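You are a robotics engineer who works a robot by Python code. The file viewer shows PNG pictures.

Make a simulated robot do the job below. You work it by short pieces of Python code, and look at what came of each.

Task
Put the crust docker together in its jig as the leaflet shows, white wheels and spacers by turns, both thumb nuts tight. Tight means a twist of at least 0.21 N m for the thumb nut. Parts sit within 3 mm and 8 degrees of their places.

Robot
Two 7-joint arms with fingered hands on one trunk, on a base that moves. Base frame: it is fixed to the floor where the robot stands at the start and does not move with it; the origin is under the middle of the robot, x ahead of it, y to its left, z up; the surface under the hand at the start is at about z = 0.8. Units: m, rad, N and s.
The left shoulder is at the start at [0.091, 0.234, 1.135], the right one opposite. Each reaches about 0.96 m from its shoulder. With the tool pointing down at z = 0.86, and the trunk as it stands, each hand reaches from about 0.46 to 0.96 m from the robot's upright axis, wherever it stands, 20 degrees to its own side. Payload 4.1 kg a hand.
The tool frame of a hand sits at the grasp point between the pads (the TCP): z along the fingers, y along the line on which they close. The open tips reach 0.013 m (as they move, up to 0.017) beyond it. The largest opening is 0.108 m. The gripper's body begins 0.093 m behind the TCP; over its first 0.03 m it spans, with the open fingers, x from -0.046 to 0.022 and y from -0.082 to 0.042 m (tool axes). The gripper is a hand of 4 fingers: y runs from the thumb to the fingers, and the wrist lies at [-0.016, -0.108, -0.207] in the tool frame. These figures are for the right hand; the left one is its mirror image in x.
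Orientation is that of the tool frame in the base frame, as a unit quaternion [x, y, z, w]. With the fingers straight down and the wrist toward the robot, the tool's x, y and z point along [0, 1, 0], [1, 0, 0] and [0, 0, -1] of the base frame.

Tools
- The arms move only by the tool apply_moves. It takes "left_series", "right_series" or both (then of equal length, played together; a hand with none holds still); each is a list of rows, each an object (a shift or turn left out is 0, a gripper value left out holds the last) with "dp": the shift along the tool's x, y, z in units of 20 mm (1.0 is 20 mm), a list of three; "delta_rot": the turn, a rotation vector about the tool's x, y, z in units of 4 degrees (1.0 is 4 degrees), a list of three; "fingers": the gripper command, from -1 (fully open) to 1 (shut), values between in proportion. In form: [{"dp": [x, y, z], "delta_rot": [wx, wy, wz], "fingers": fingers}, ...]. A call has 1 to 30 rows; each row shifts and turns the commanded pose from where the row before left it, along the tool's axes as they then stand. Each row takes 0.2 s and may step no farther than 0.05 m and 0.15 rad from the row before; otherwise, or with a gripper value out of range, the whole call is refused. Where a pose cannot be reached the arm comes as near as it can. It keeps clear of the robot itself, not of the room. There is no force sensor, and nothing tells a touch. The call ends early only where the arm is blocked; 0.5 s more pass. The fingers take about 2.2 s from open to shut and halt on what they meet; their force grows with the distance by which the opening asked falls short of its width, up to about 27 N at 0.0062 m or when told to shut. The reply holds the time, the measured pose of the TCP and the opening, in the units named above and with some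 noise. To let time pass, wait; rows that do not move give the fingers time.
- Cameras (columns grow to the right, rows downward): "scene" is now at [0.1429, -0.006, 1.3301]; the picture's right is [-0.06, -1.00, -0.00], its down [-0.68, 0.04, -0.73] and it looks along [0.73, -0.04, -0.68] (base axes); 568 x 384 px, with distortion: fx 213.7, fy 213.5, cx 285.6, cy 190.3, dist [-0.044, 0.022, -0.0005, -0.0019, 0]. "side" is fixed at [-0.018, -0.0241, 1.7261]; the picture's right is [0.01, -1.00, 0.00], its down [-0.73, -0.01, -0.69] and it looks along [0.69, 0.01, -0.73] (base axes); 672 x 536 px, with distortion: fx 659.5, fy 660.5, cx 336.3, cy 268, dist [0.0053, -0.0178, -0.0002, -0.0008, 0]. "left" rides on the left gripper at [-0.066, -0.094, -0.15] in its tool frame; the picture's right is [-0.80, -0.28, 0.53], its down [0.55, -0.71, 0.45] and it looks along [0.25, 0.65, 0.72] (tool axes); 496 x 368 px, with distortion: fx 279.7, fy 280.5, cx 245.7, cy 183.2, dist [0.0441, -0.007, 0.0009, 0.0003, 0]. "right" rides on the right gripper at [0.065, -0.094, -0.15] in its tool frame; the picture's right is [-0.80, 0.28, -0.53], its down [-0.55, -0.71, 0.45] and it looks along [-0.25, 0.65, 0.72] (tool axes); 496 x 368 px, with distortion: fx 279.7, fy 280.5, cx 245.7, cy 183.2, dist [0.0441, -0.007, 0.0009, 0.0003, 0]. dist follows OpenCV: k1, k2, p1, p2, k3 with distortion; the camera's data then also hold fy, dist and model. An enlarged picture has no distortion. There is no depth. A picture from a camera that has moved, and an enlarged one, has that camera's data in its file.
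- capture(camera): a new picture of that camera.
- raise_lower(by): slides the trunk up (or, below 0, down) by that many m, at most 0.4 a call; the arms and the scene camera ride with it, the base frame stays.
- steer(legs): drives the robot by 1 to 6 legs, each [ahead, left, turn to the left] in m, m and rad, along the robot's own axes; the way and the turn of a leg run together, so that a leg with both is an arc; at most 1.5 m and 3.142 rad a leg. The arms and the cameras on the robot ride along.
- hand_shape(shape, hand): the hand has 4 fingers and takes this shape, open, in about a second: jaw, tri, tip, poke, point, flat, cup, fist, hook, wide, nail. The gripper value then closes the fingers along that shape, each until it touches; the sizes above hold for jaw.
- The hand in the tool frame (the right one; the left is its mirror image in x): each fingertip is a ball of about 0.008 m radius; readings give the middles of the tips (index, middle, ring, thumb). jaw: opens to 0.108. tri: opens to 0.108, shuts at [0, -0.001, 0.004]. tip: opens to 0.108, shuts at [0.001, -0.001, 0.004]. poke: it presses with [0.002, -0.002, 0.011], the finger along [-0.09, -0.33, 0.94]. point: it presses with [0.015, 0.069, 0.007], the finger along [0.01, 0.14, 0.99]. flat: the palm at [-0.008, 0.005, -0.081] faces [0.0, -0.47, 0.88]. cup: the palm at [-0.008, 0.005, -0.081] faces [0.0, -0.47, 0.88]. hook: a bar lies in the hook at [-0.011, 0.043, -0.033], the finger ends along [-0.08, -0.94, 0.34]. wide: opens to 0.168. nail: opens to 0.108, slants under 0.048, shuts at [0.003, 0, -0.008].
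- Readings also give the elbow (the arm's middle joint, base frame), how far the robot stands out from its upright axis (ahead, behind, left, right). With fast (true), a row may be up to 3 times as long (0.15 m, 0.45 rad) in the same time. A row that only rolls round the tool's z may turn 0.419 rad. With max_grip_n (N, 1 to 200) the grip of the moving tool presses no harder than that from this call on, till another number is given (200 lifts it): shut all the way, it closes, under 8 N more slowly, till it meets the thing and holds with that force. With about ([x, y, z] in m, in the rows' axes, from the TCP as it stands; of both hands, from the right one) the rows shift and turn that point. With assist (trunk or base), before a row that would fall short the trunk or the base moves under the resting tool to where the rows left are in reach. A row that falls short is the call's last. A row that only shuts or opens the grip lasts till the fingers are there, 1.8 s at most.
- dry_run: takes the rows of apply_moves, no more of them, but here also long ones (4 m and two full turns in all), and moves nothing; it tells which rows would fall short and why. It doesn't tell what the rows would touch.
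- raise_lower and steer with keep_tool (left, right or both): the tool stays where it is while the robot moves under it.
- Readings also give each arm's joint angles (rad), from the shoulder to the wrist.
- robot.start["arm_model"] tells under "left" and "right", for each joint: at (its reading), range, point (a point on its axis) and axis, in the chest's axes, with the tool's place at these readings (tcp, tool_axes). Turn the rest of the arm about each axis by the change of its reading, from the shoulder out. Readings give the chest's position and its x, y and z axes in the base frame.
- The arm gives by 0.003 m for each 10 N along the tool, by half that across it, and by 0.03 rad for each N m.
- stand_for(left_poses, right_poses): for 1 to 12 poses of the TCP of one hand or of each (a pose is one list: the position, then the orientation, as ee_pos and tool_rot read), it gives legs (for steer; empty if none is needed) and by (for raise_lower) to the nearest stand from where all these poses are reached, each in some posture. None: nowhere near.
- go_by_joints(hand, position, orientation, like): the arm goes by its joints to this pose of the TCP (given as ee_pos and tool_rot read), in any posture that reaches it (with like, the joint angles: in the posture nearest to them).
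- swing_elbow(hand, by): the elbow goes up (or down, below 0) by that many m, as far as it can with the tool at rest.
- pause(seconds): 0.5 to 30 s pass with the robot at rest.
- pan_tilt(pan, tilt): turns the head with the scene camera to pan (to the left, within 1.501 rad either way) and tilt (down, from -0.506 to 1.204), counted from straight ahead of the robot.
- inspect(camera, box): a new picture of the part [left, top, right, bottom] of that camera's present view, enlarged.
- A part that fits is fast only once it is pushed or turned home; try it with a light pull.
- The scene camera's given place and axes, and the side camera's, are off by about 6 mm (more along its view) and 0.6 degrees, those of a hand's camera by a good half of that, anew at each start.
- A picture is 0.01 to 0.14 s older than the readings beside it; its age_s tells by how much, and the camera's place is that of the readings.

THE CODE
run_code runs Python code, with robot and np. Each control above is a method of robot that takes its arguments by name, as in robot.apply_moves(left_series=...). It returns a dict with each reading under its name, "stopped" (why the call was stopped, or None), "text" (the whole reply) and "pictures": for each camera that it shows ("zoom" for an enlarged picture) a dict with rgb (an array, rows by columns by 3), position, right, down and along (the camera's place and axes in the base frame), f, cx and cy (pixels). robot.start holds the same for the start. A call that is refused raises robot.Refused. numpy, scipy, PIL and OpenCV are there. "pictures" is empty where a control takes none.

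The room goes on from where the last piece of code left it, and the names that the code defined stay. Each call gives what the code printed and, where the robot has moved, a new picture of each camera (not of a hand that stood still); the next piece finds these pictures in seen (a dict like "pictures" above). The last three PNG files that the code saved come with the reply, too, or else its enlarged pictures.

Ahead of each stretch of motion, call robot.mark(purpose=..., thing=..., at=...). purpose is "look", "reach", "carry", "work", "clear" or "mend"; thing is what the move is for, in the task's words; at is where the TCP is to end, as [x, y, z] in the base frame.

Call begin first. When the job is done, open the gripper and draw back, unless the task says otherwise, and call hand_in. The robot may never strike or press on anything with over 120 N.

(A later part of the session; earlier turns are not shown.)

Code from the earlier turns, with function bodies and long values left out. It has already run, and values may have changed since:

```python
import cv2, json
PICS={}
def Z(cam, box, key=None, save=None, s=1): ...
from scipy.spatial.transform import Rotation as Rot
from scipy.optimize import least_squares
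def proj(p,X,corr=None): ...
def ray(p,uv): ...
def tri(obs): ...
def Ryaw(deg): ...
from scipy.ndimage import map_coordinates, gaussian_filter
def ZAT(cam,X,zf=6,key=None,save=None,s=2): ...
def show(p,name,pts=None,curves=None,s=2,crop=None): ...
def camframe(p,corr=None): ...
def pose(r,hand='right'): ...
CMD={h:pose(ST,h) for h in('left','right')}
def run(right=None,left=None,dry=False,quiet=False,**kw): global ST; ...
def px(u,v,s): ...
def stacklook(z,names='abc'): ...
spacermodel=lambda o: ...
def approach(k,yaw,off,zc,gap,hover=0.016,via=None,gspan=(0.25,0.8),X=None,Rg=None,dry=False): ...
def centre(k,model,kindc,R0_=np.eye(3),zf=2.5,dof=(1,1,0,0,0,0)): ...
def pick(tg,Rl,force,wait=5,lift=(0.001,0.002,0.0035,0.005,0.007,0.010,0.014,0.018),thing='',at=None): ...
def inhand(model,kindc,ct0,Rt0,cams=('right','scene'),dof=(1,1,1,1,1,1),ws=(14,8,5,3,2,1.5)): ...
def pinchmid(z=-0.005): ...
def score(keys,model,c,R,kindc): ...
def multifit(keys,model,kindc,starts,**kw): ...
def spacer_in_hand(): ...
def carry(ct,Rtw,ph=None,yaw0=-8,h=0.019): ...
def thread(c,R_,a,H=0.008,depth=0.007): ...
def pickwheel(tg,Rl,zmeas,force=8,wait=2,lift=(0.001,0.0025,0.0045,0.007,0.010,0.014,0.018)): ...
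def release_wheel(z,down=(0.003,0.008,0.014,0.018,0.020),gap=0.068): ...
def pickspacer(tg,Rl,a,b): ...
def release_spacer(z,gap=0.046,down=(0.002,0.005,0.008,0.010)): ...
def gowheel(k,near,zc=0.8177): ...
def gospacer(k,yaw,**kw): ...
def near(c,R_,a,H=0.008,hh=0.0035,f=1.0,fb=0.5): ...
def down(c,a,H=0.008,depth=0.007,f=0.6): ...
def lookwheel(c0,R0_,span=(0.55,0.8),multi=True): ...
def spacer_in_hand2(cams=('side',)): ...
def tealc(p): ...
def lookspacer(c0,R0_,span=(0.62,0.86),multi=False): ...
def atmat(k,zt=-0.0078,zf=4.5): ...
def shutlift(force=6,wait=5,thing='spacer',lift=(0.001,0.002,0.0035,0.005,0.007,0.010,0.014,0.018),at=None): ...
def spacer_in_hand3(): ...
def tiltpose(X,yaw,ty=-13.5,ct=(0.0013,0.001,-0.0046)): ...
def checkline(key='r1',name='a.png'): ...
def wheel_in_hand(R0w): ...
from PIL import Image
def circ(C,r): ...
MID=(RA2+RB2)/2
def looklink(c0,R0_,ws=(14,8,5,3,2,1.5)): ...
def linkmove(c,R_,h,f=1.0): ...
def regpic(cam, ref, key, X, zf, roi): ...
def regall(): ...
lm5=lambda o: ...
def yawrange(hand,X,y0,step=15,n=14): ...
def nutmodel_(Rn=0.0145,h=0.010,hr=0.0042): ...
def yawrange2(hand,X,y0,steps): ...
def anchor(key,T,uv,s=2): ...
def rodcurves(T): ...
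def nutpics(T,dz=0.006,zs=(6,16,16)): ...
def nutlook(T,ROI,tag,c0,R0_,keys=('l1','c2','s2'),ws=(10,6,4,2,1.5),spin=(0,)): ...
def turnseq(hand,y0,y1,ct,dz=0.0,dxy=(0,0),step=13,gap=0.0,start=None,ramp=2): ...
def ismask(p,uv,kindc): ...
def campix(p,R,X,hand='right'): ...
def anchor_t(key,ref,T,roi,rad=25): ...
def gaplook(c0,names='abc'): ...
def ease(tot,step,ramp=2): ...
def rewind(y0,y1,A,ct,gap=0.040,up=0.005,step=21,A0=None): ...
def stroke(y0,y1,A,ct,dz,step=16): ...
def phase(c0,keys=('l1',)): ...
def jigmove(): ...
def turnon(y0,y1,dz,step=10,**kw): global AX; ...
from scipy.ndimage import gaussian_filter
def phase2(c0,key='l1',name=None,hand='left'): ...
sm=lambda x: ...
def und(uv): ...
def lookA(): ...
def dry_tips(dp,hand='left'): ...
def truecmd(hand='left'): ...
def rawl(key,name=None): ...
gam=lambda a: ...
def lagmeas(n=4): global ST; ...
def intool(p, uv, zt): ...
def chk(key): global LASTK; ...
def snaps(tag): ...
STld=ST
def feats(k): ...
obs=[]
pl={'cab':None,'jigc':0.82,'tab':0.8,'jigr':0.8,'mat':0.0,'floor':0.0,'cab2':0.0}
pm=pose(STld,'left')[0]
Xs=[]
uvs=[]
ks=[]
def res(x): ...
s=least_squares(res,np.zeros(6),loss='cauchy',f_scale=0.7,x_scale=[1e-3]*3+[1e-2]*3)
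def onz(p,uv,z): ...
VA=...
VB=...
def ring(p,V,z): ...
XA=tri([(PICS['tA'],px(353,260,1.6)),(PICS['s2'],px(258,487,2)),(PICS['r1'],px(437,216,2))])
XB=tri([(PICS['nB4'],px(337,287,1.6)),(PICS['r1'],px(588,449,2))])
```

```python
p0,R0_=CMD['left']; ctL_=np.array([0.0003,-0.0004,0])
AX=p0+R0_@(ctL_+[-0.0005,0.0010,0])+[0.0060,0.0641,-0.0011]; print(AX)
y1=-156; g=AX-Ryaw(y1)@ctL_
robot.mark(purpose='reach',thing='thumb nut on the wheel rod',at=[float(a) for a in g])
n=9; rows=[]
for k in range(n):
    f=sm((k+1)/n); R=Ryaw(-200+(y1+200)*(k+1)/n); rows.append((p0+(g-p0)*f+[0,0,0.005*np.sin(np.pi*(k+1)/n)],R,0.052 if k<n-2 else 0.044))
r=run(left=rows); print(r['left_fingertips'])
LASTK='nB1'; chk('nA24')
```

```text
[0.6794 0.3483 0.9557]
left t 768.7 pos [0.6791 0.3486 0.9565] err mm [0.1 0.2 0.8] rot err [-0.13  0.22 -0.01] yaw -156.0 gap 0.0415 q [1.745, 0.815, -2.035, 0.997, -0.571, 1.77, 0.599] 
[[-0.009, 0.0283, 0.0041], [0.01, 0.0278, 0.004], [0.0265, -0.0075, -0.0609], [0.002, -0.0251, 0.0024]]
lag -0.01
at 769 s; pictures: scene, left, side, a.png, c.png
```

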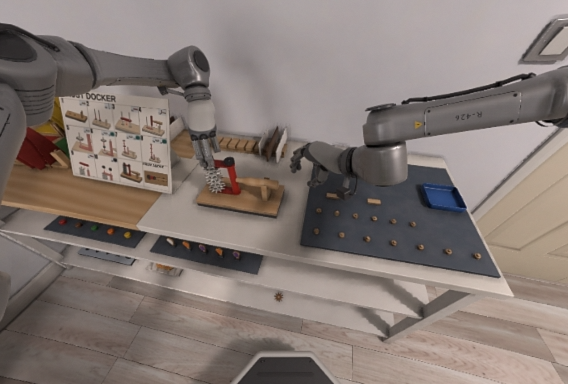

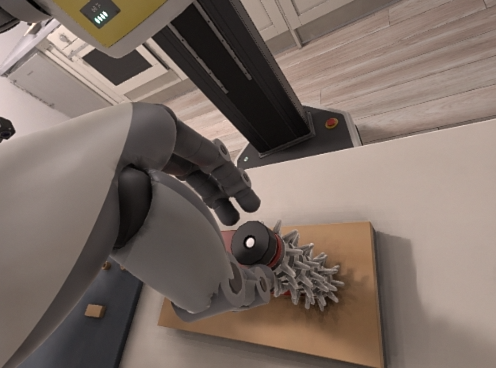

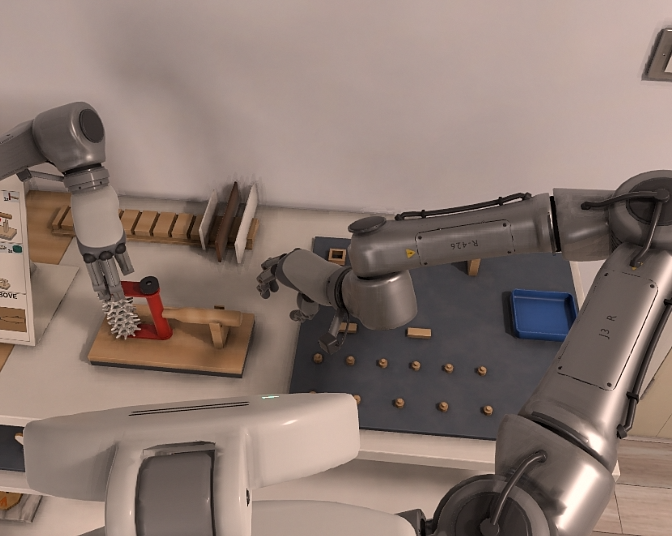

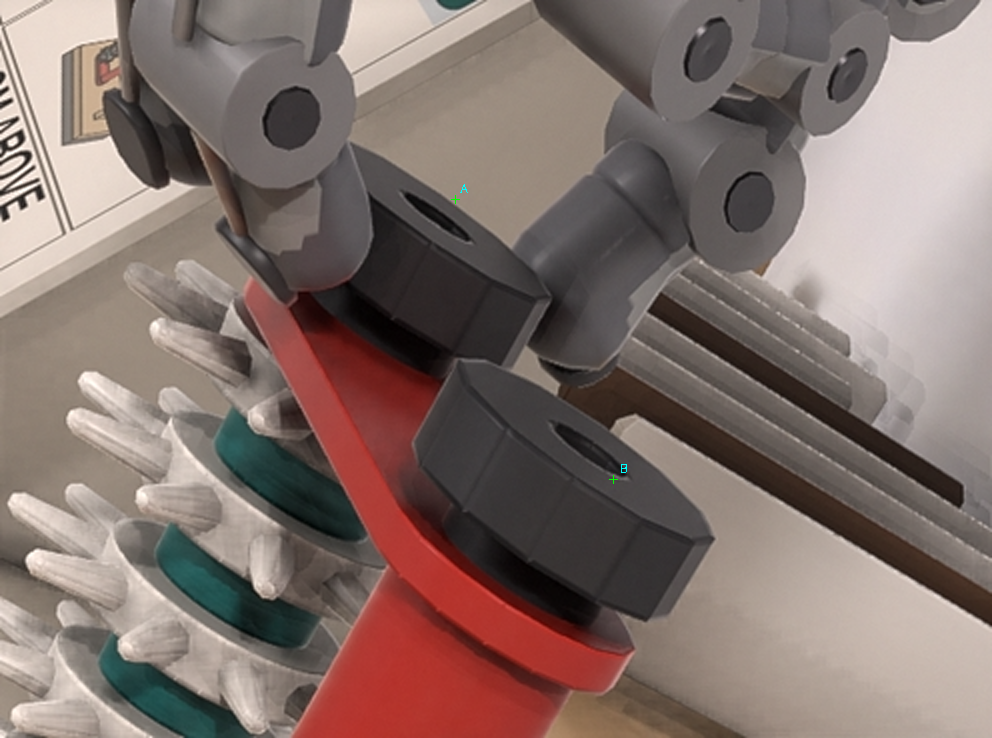

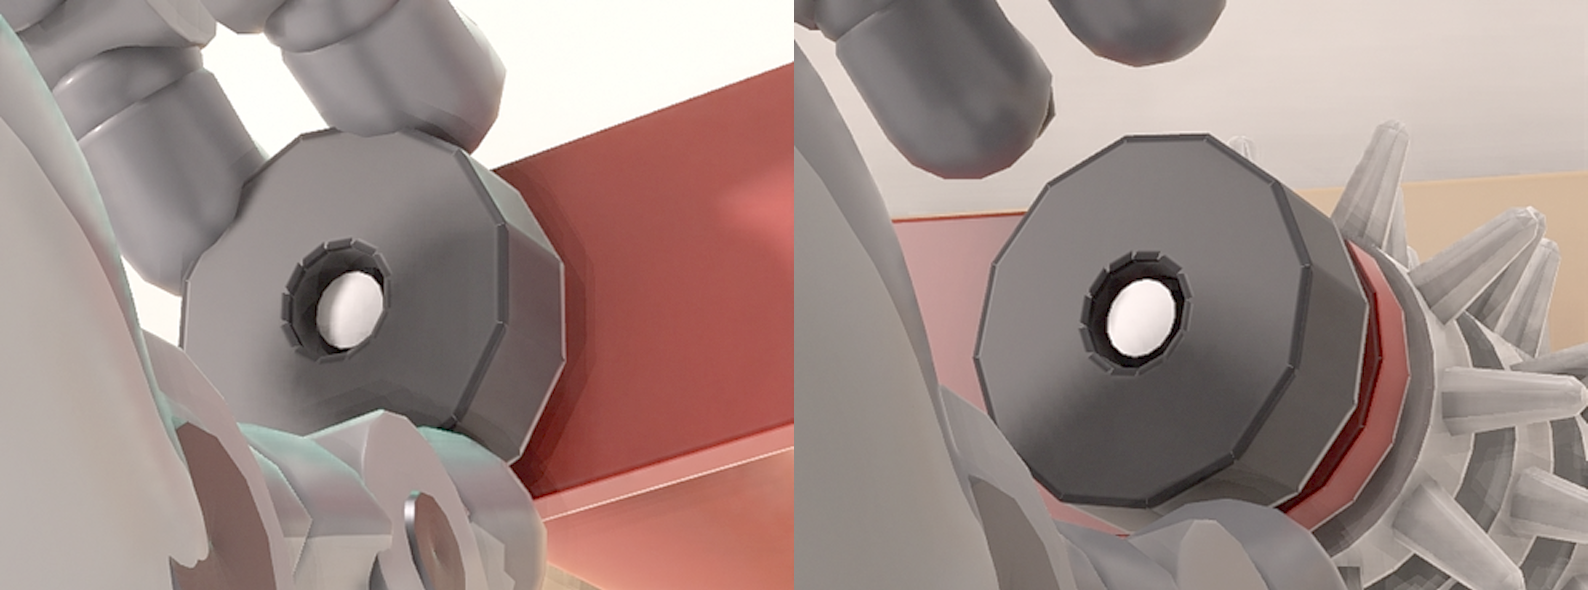

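```python
p0,R0_=CMD['left']; AX=AX+R0_@np.array([-0.0003,-0.0006,0]); g=AX-R0_@ctL_
robot.mark(purpose='work',thing='thumb nut on the wheel rod',at=[float(a) for a in g])
r=run(left=[(g,R0_,0.0)]*7+stroke(-156,-166,AX,ctL_,0.0,step=4)[1:],max_grip_n=27); print(r['left_fingertips'])
chk('nA25')
```

```text
left t 772.3 pos [0.6804 0.3491 0.9556] err mm [ 1.   0.1 -0.1] rot err [-0.09  0.07  0.47] yaw -165.5 gap 0.0197 q [1.754, 0.78, -2.035, 0.974, -0.641, 1.826, 0.461] 
[[-0.0098, 0.0179, 0.0044], [0.0103, 0.0167, 0.0036], [0.0279, -0.0041, -0.0711], [0.0012, -0.0188, 0.0035]]
lag 0.47
at 772 s; pictures: scene, left, side, a.png, c.png
```

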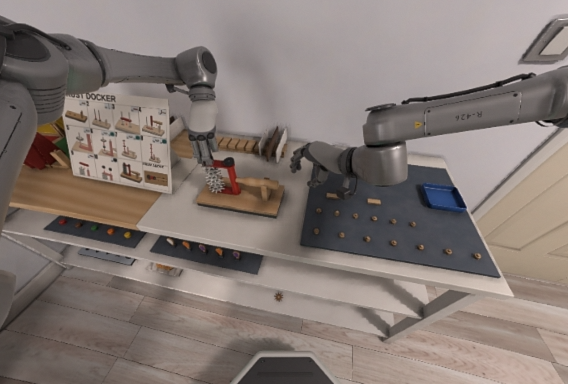

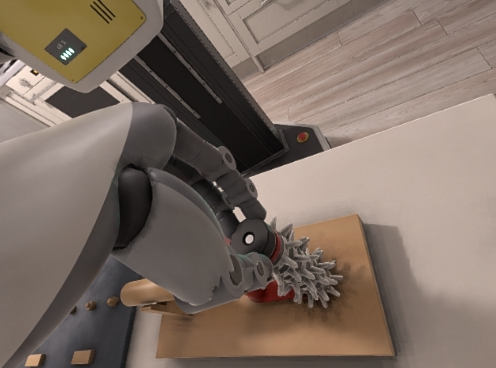

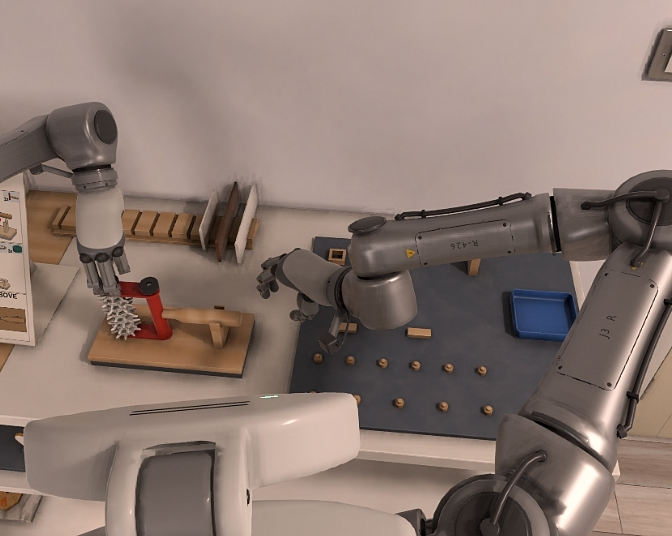

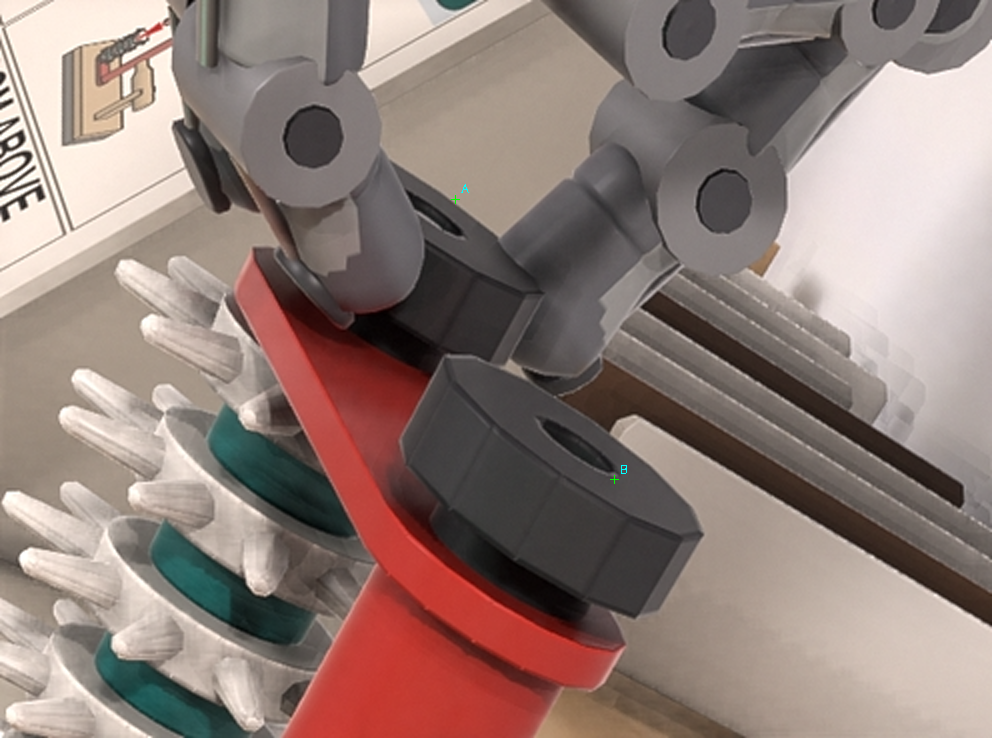

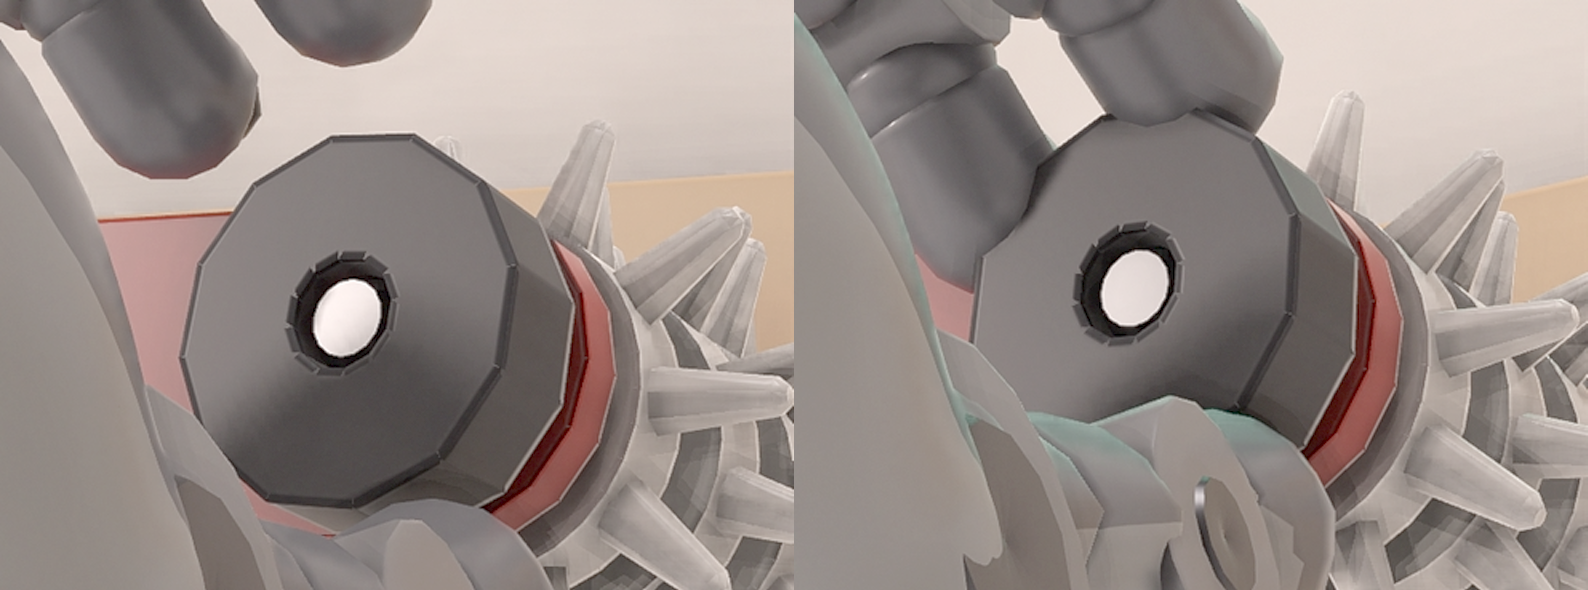

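```python
r=turnon(-166,-173,0.0,step=3.5)
chk('nA26')
```

```text
left t 773.6 pos [0.6804 0.3491 0.9557] err mm [1. 0. 0.] rot err [-0.09  0.08  0.29] yaw -172.7 gap 0.0192 q [1.765, 0.761, -2.033, 0.969, -0.696, 1.854, 0.361] 
[[-0.0089, 0.018, 0.0037], [0.0103, 0.0167, 0.0036], [0.0279, -0.0041, -0.0711], [0.0012, -0.0188, 0.0035]]
lag 0.29
at 774 s; pictures: scene, left, side, a.png, c.png
```

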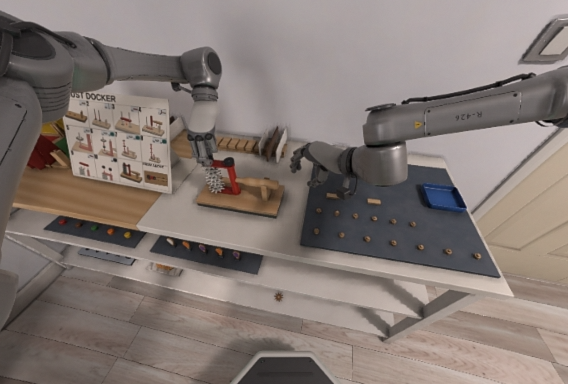

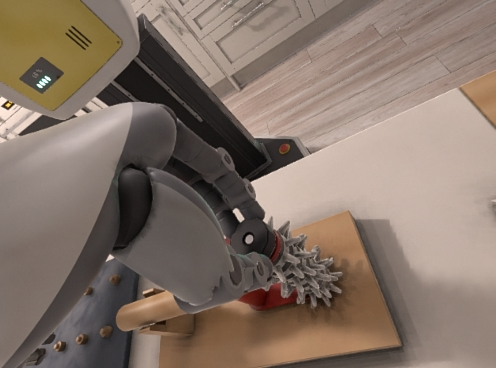

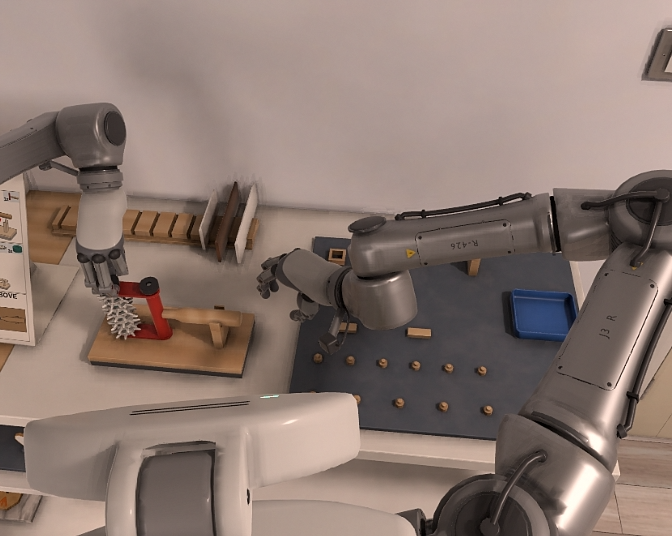

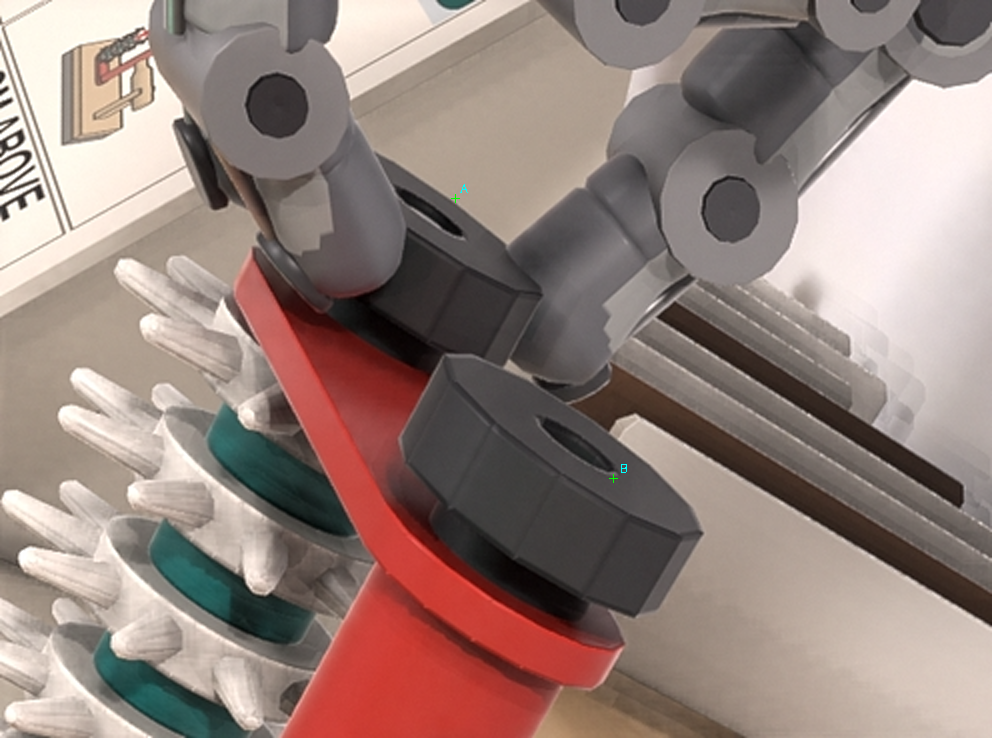

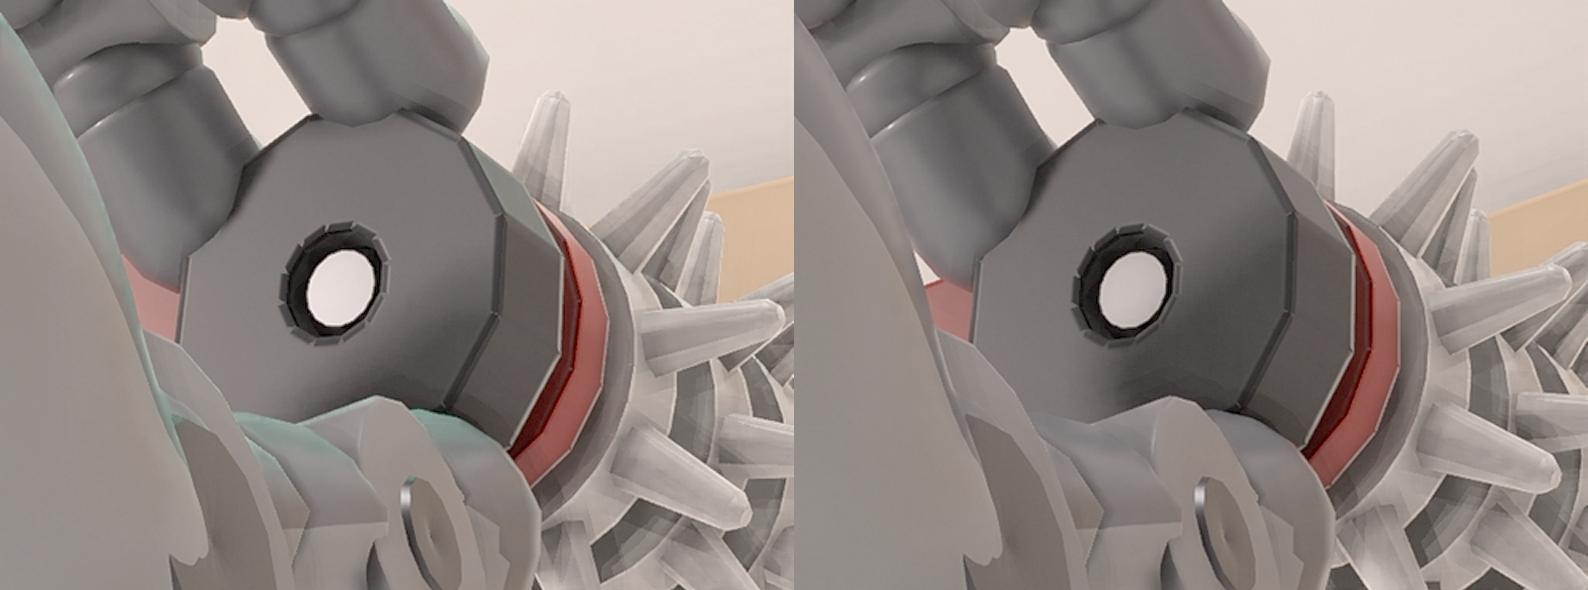

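```python
r=turnon(-173,-193,0.0,step=7)
chk('nA27')
```

```text
left t 775.1 pos [0.6808 0.3489 0.9556] err mm [ 1.2 -0.3 -0.1] rot err [-0.12  0.34  0.5 ] yaw 167.5 gap 0.0192 q [1.817, 0.716, -2.07, 0.995, -0.834, 1.887, 0.068] 
[[-0.0089, 0.018, 0.0037], [0.0103, 0.0167, 0.0036], [0.0279, -0.0041, -0.0711], [0.0012, -0.0188, 0.0035]]
lag 0.50
at 775 s; pictures: scene, left, side, a.png, c.png
```

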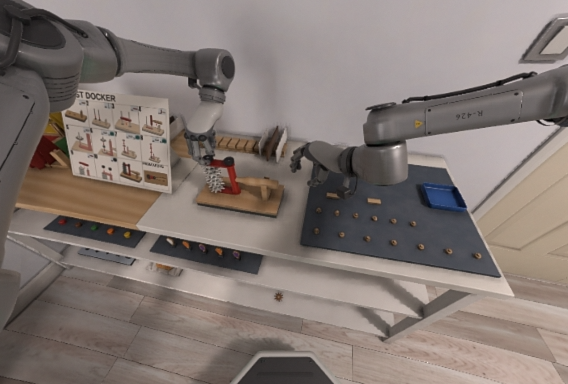

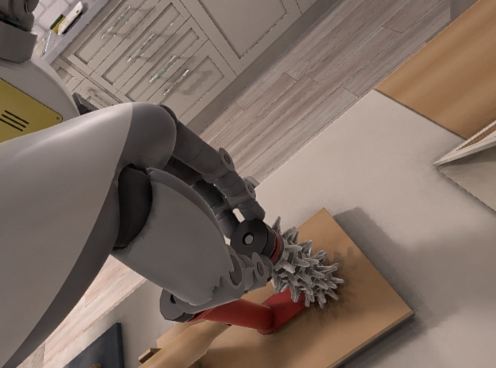

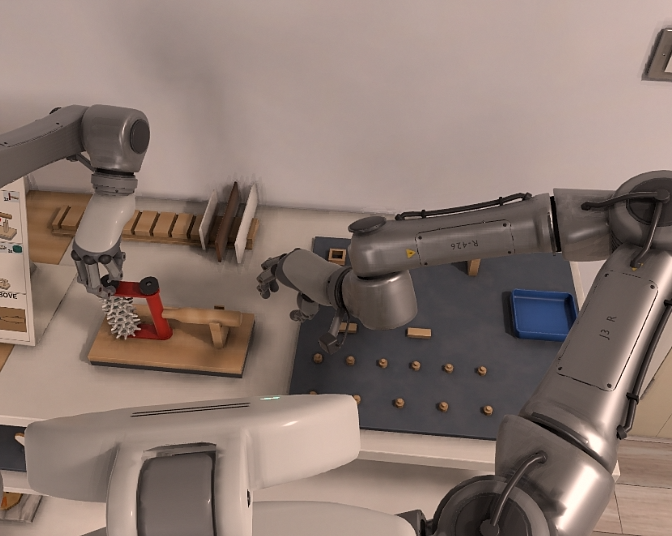

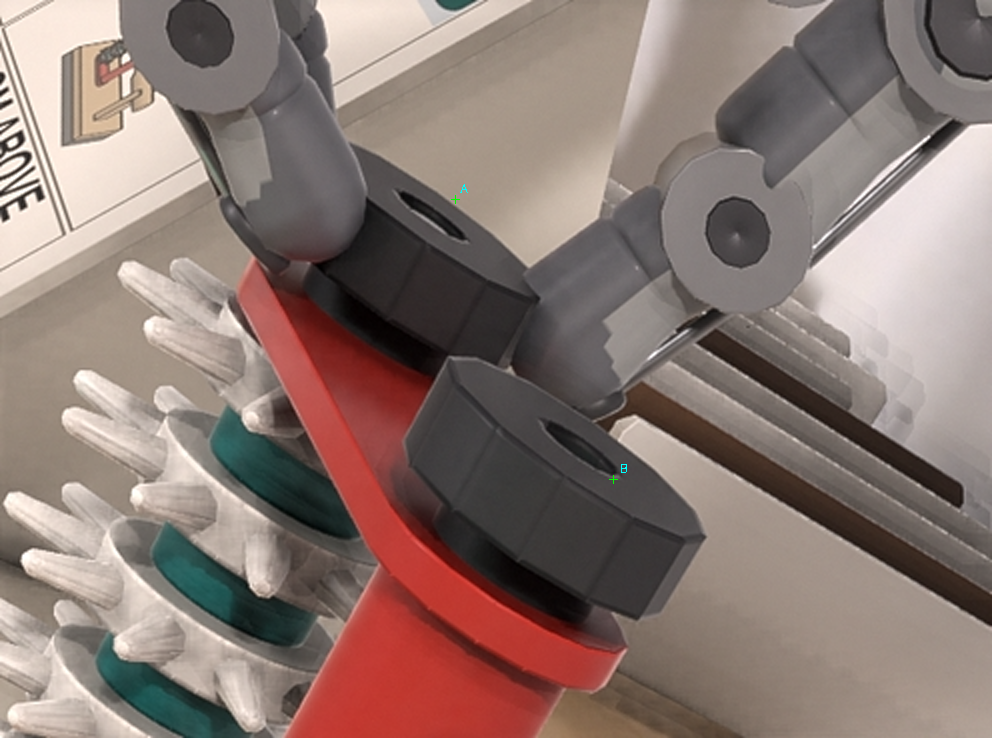

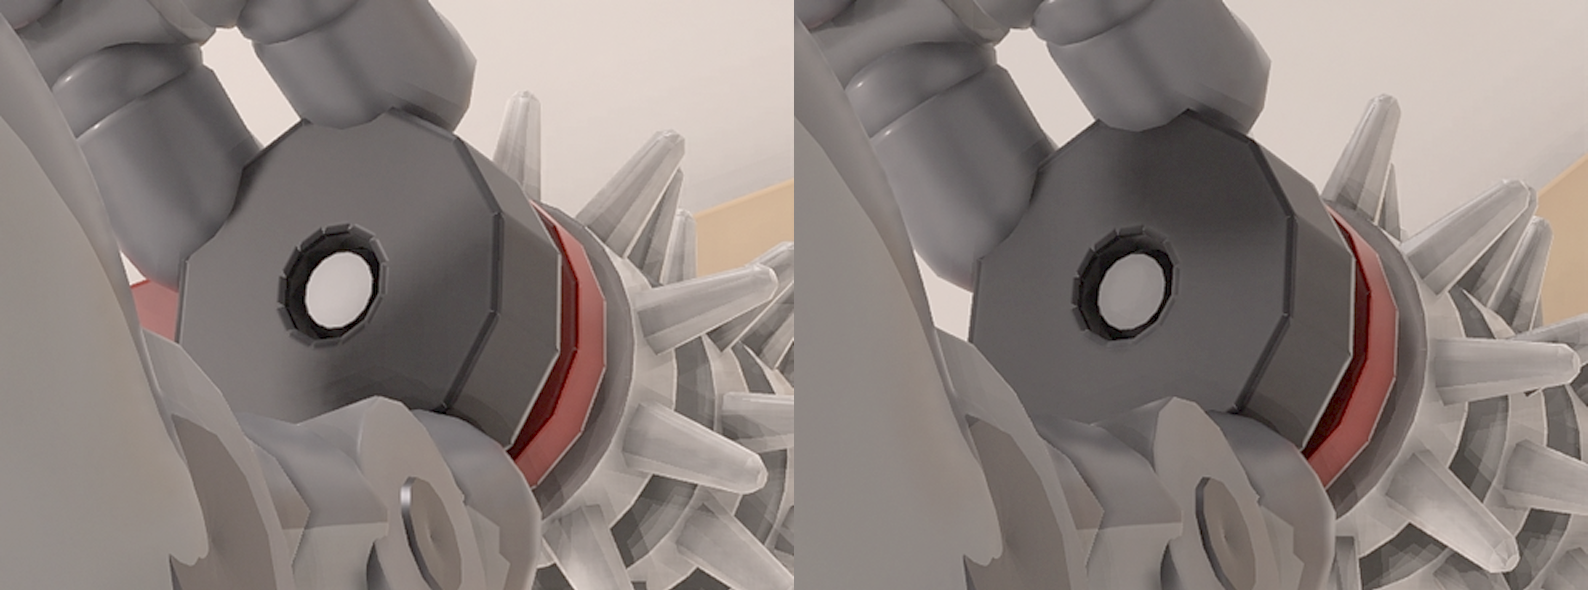

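```python
def tipcrop(k,c,s=6,h=36):
    im=PICS[k]['rgb']; x,y=int(c[0]/1.6),int(c[1]/1.6); a=cv2.cvtColor(im[y-h:y+h,x-h:x+h],cv2.COLOR_RGB2GRAY).astype('float32')
    a=cv2.resize(a,None,fx=s*0.9,fy=s*0.9,interpolation=cv2.INTER_CUBIC); m=np.median(a[a.shape[0]//2-30:a.shape[0]//2+50,a.shape[1]//2-10:a.shape[1]//2+60])
    o=np.clip((a/m)**2.0*170,0,255).astype('uint8'); cv2.putText(o,k,(5,20),0,0.7,255,2); return o
L=[('nA7',(366,304)),('nA8',(364,304)),('nA14',(351,298)),('nA15',(351,298)),('nA16',(351,298)),('nA17',(351,298)),('nA26',(336,288)),('nA27',(336,288))]
ims=[tipcrop(*l) for l in L]
Image.fromarray(np.vstack([np.hstack(ims[:4]),np.hstack(ims[4:])])).save('a.png')
```

```text
at 775 s; pictures: a.png
```

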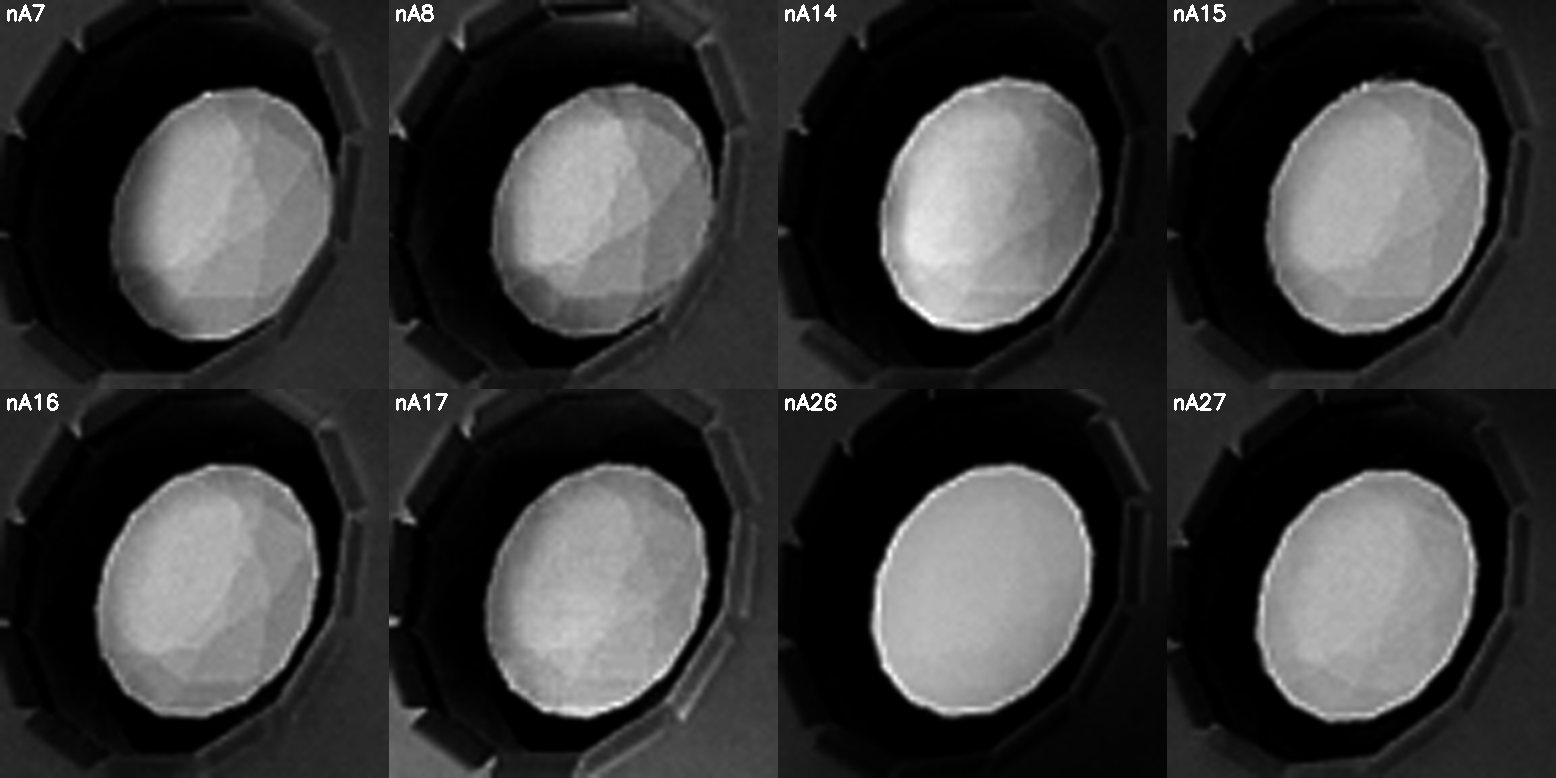

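```python
def tipfit(k,c):
    p=PICS[k]; g=gaussian_filter(cv2.cvtColor(p['rgb'],cv2.COLOR_RGB2GRAY).astype(float),0.6); c=np.array(px(*c,1.6))
    for it in range(3):
        th=np.radians(np.arange(0,360,2.0)); rr=np.arange(12,33,0.1); pts=[]
        for t in th:
            v=map_coordinates(g,[c[1]+rr*np.sin(t),c[0]+rr*np.cos(t)],order=3); d=-np.gradient(v); i=d.argmax(); pts.append(c+rr[i]*np.array([np.cos(t),np.sin(t)]))
        pts=np.array(pts); c=np.array(cv2.fitEllipse(pts.astype('float32'))[0])
    X=np.array([intool(p,u,0.001) for u in pts])[:,:2]; m=X.mean(0)
    a=np.arctan2(*(X-m).T[::-1]); r=np.linalg.norm(X-m,axis=1)
    B=np.c_[np.ones_like(a),np.cos(a),np.sin(a),np.cos(2*a),np.sin(2*a),np.cos(3*a),np.sin(3*a)]; co=np.linalg.lstsq(B,r,rcond=None)[0]; e=np.clip(r-B@co,-0.06,0.06)
    H={n:(e*np.exp(1j*n*a)).mean() for n in(12,14,16,18,20,24)}; n=16
    return c,m+co[1:3],co[0],{n_:round(abs(h)*2000) for n_,h in H.items()},np.degrees(np.angle(H[16]))/16%22.5
for k,c,yw in [('nA7',(374,310),-194),('nA8',(369,309),-219),('nA14',(356,301),-182),('nA15',(356,301),-194),('nA16',(354,300),-210),('nA17',(354,300),-230),('nA18',(356,298),-252),('nA19',(358,300),-268),('nA25',(341,288),-166),('nA26',(339,290),-173),('nA27',(338,291),-193)]:
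    c,m,r,H,ph=tipfit(k,c); print(k,yw,(c*1.6).round(1),m.round(2),round(r,2),H,'phase in hand %.1f'%ph,' world+ %.1f world- %.1f'%((ph+yw)%22.5,(ph-yw)%22.5))
```

```text
nA7 -194 [371.8 309. ] [-3.49 -3.5 ] 2.96 {12: 5, 14: 4, 16: 14, 18: 3, 20: 6, 24: 3} phase in hand 15.6  world+ 1.6 world- 7.1
nA8 -219 [368.  308.2] [-3.21 -3.26] 2.98 {12: 8, 14: 8, 16: 13, 18: 11, 20: 8, 24: 2} phase in hand 10.4  world+ 16.4 world- 4.4
nA14 -182 [354.9 299.9] [-2.41 -2.03] 3.0 {12: 2, 14: 3, 16: 21, 18: 3, 20: 1, 24: 2} phase in hand 4.8  world+ 2.8 world- 6.8
nA15 -194 [354.2 300.5] [-2.34 -2.05] 3.01 {12: 5, 14: 3, 16: 18, 18: 3, 20: 2, 24: 6} phase in hand 16.3  world+ 2.3 world- 7.8
nA16 -210 [353.5 299. ] [-2.33 -1.9 ] 3.02 {12: 4, 14: 1, 16: 22, 18: 6, 20: 1, 24: 2} phase in hand 0.4  world+ 15.4 world- 7.9
nA17 -230 [353.5 298.9] [-2.33 -1.89] 3.01 {12: 3, 14: 1, 16: 18, 18: 4, 20: 2, 24: 1} phase in hand 2.5  world+ 20.0 world- 7.5
nA18 -252 [354.5 296.8] [-2.47 -1.78] 3.01 {12: 2, 14: 4, 16: 24, 18: 1, 20: 2, 24: 1} phase in hand 2.7  world+ 20.7 world- 7.2
nA19 -268 [355.4 300. ] [-2.45 -2.06] 3.0 {12: 2, 14: 1, 16: 20, 18: 1, 20: 2, 24: 2} phase in hand 9.8  world+ 11.8 world- 7.8
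nA25 -166 [340.  287.5] [-1.57 -0.38] 3.02 {12: 4, 14: 2, 16: 22, 18: 5, 20: 1, 24: 3} phase in hand 21.2  world+ 12.7 world- 7.2
nA26 -173 [338.1 289.3] [-1.37 -0.43] 3.01 {12: 5, 14: 7, 16: 21, 18: 2, 20: 4, 24: 3} phase in hand 14.4  world+ 21.4 world- 7.4
nA27 -193 [336.8 290.9] [-1.22 -0.49] 3.01 {12: 1, 14: 7, 16: 22, 18: 2, 20: 5, 24: 2} phase in hand 16.8  world+ 3.8 world- 7.3
at 775 s; pictures: none, as the robot has not moved
```

```python
r=turnon(-193,-218,0.0,step=8)
chk('nA28')
def crop(k,c,h=60,s=4):
    return gam(cv2.resize(PICS[k]['rgb'][c[1]-h:c[1]+h,c[0]-h:c[0]+h],None,fx=s,fy=s,interpolation=cv2.INTER_CUBIC))
Image.fromarray(np.hstack([crop('r1A2',(135,165),50),crop('rnA8' if 'rnA8' in PICS else 'r1A8',(135,165),50),crop('rnA17',(135,165),50),crop('rnA28',(135,165),50)])).save('b.png')
```

```text
left t 776.9 pos [0.6806 0.349  0.9556] err mm [ 0.9 -0.3 -0.1] rot err [ 0.05 -0.1   0.21] yaw 142.2 gap 0.0194 q [1.873, 0.712, -2.058, 1.121, -1.051, 1.843, -0.241] 
[[-0.0089, 0.018, 0.0037], [0.0103, 0.0167, 0.0036], [0.0279, -0.0041, -0.0711], [0.0012, -0.0188, 0.0035]]
lag 0.21
at 777 s; pictures: scene, left, side, a.png, c.png, b.png
```

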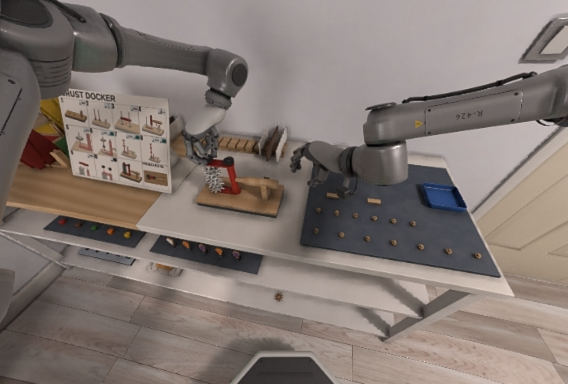

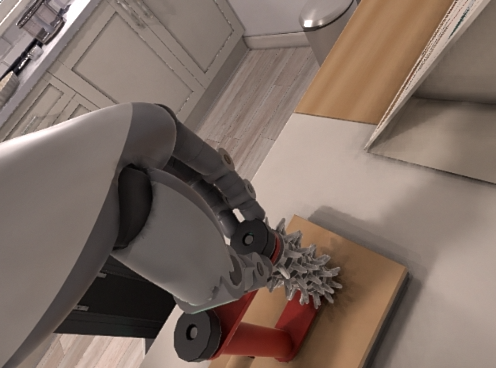

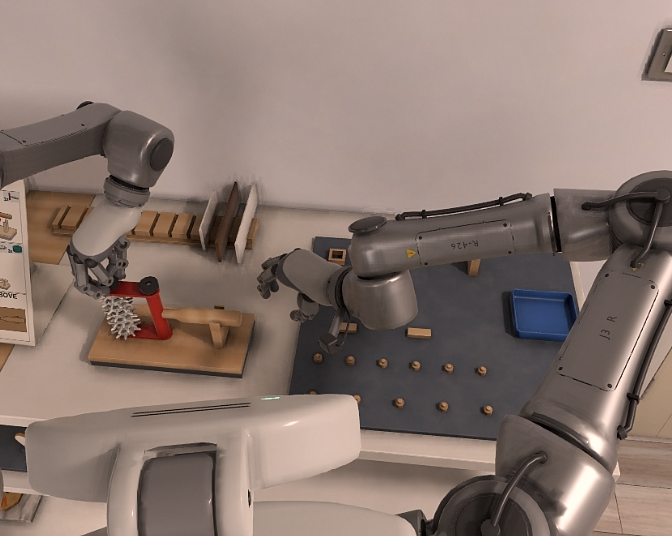

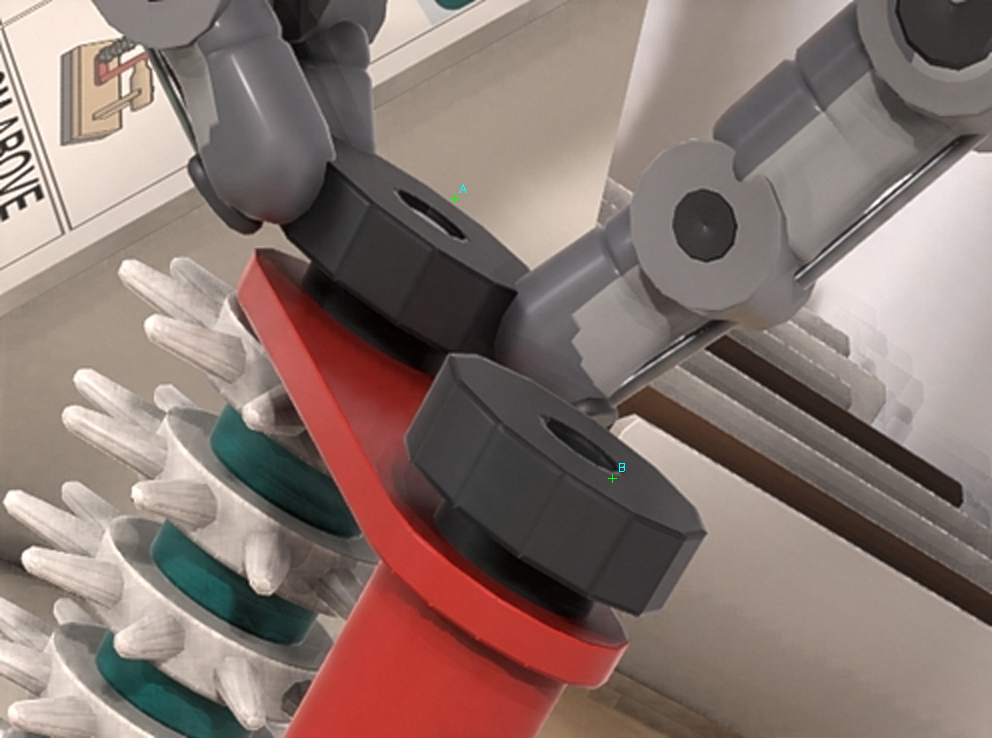

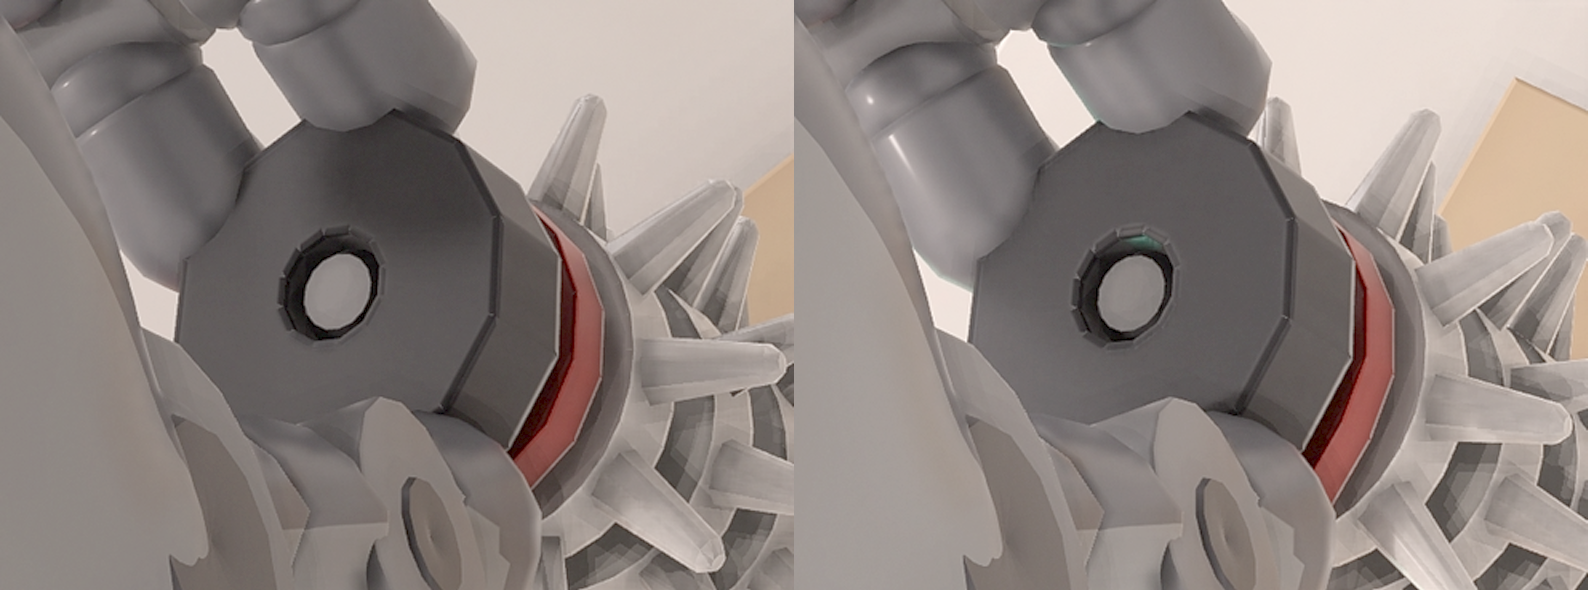

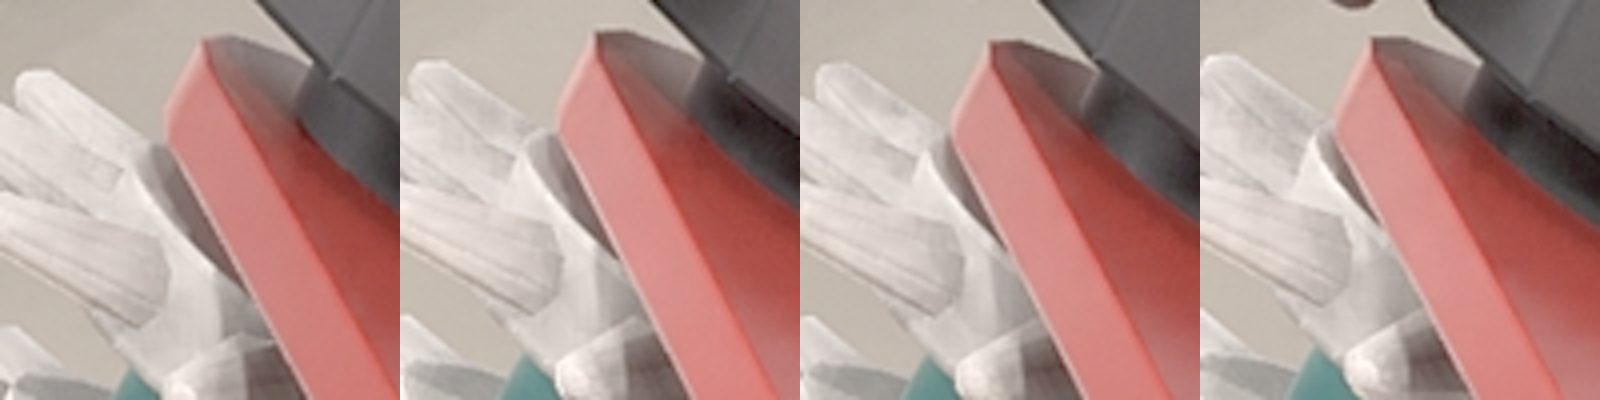

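```python
r=turnon(-218,-243,0.0,step=8)
chk('nA29')
```

```text
left t 779.0 pos [0.68   0.3489 0.9556] err mm [ 0.  -0.4 -0.1] rot err [0.22 0.05 0.41] yaw 117.4 gap 0.0193 q [1.932, 0.737, -2.054, 1.295, -1.248, 1.733, -0.508] 
[[-0.0093, 0.0176, 0.0047], [0.0103, 0.0167, 0.0036], [0.0279, -0.0041, -0.0711], [0.0012, -0.0188, 0.0035]]
lag 0.41
at 781 s; pictures: scene, left, side, a.png, c.png
```

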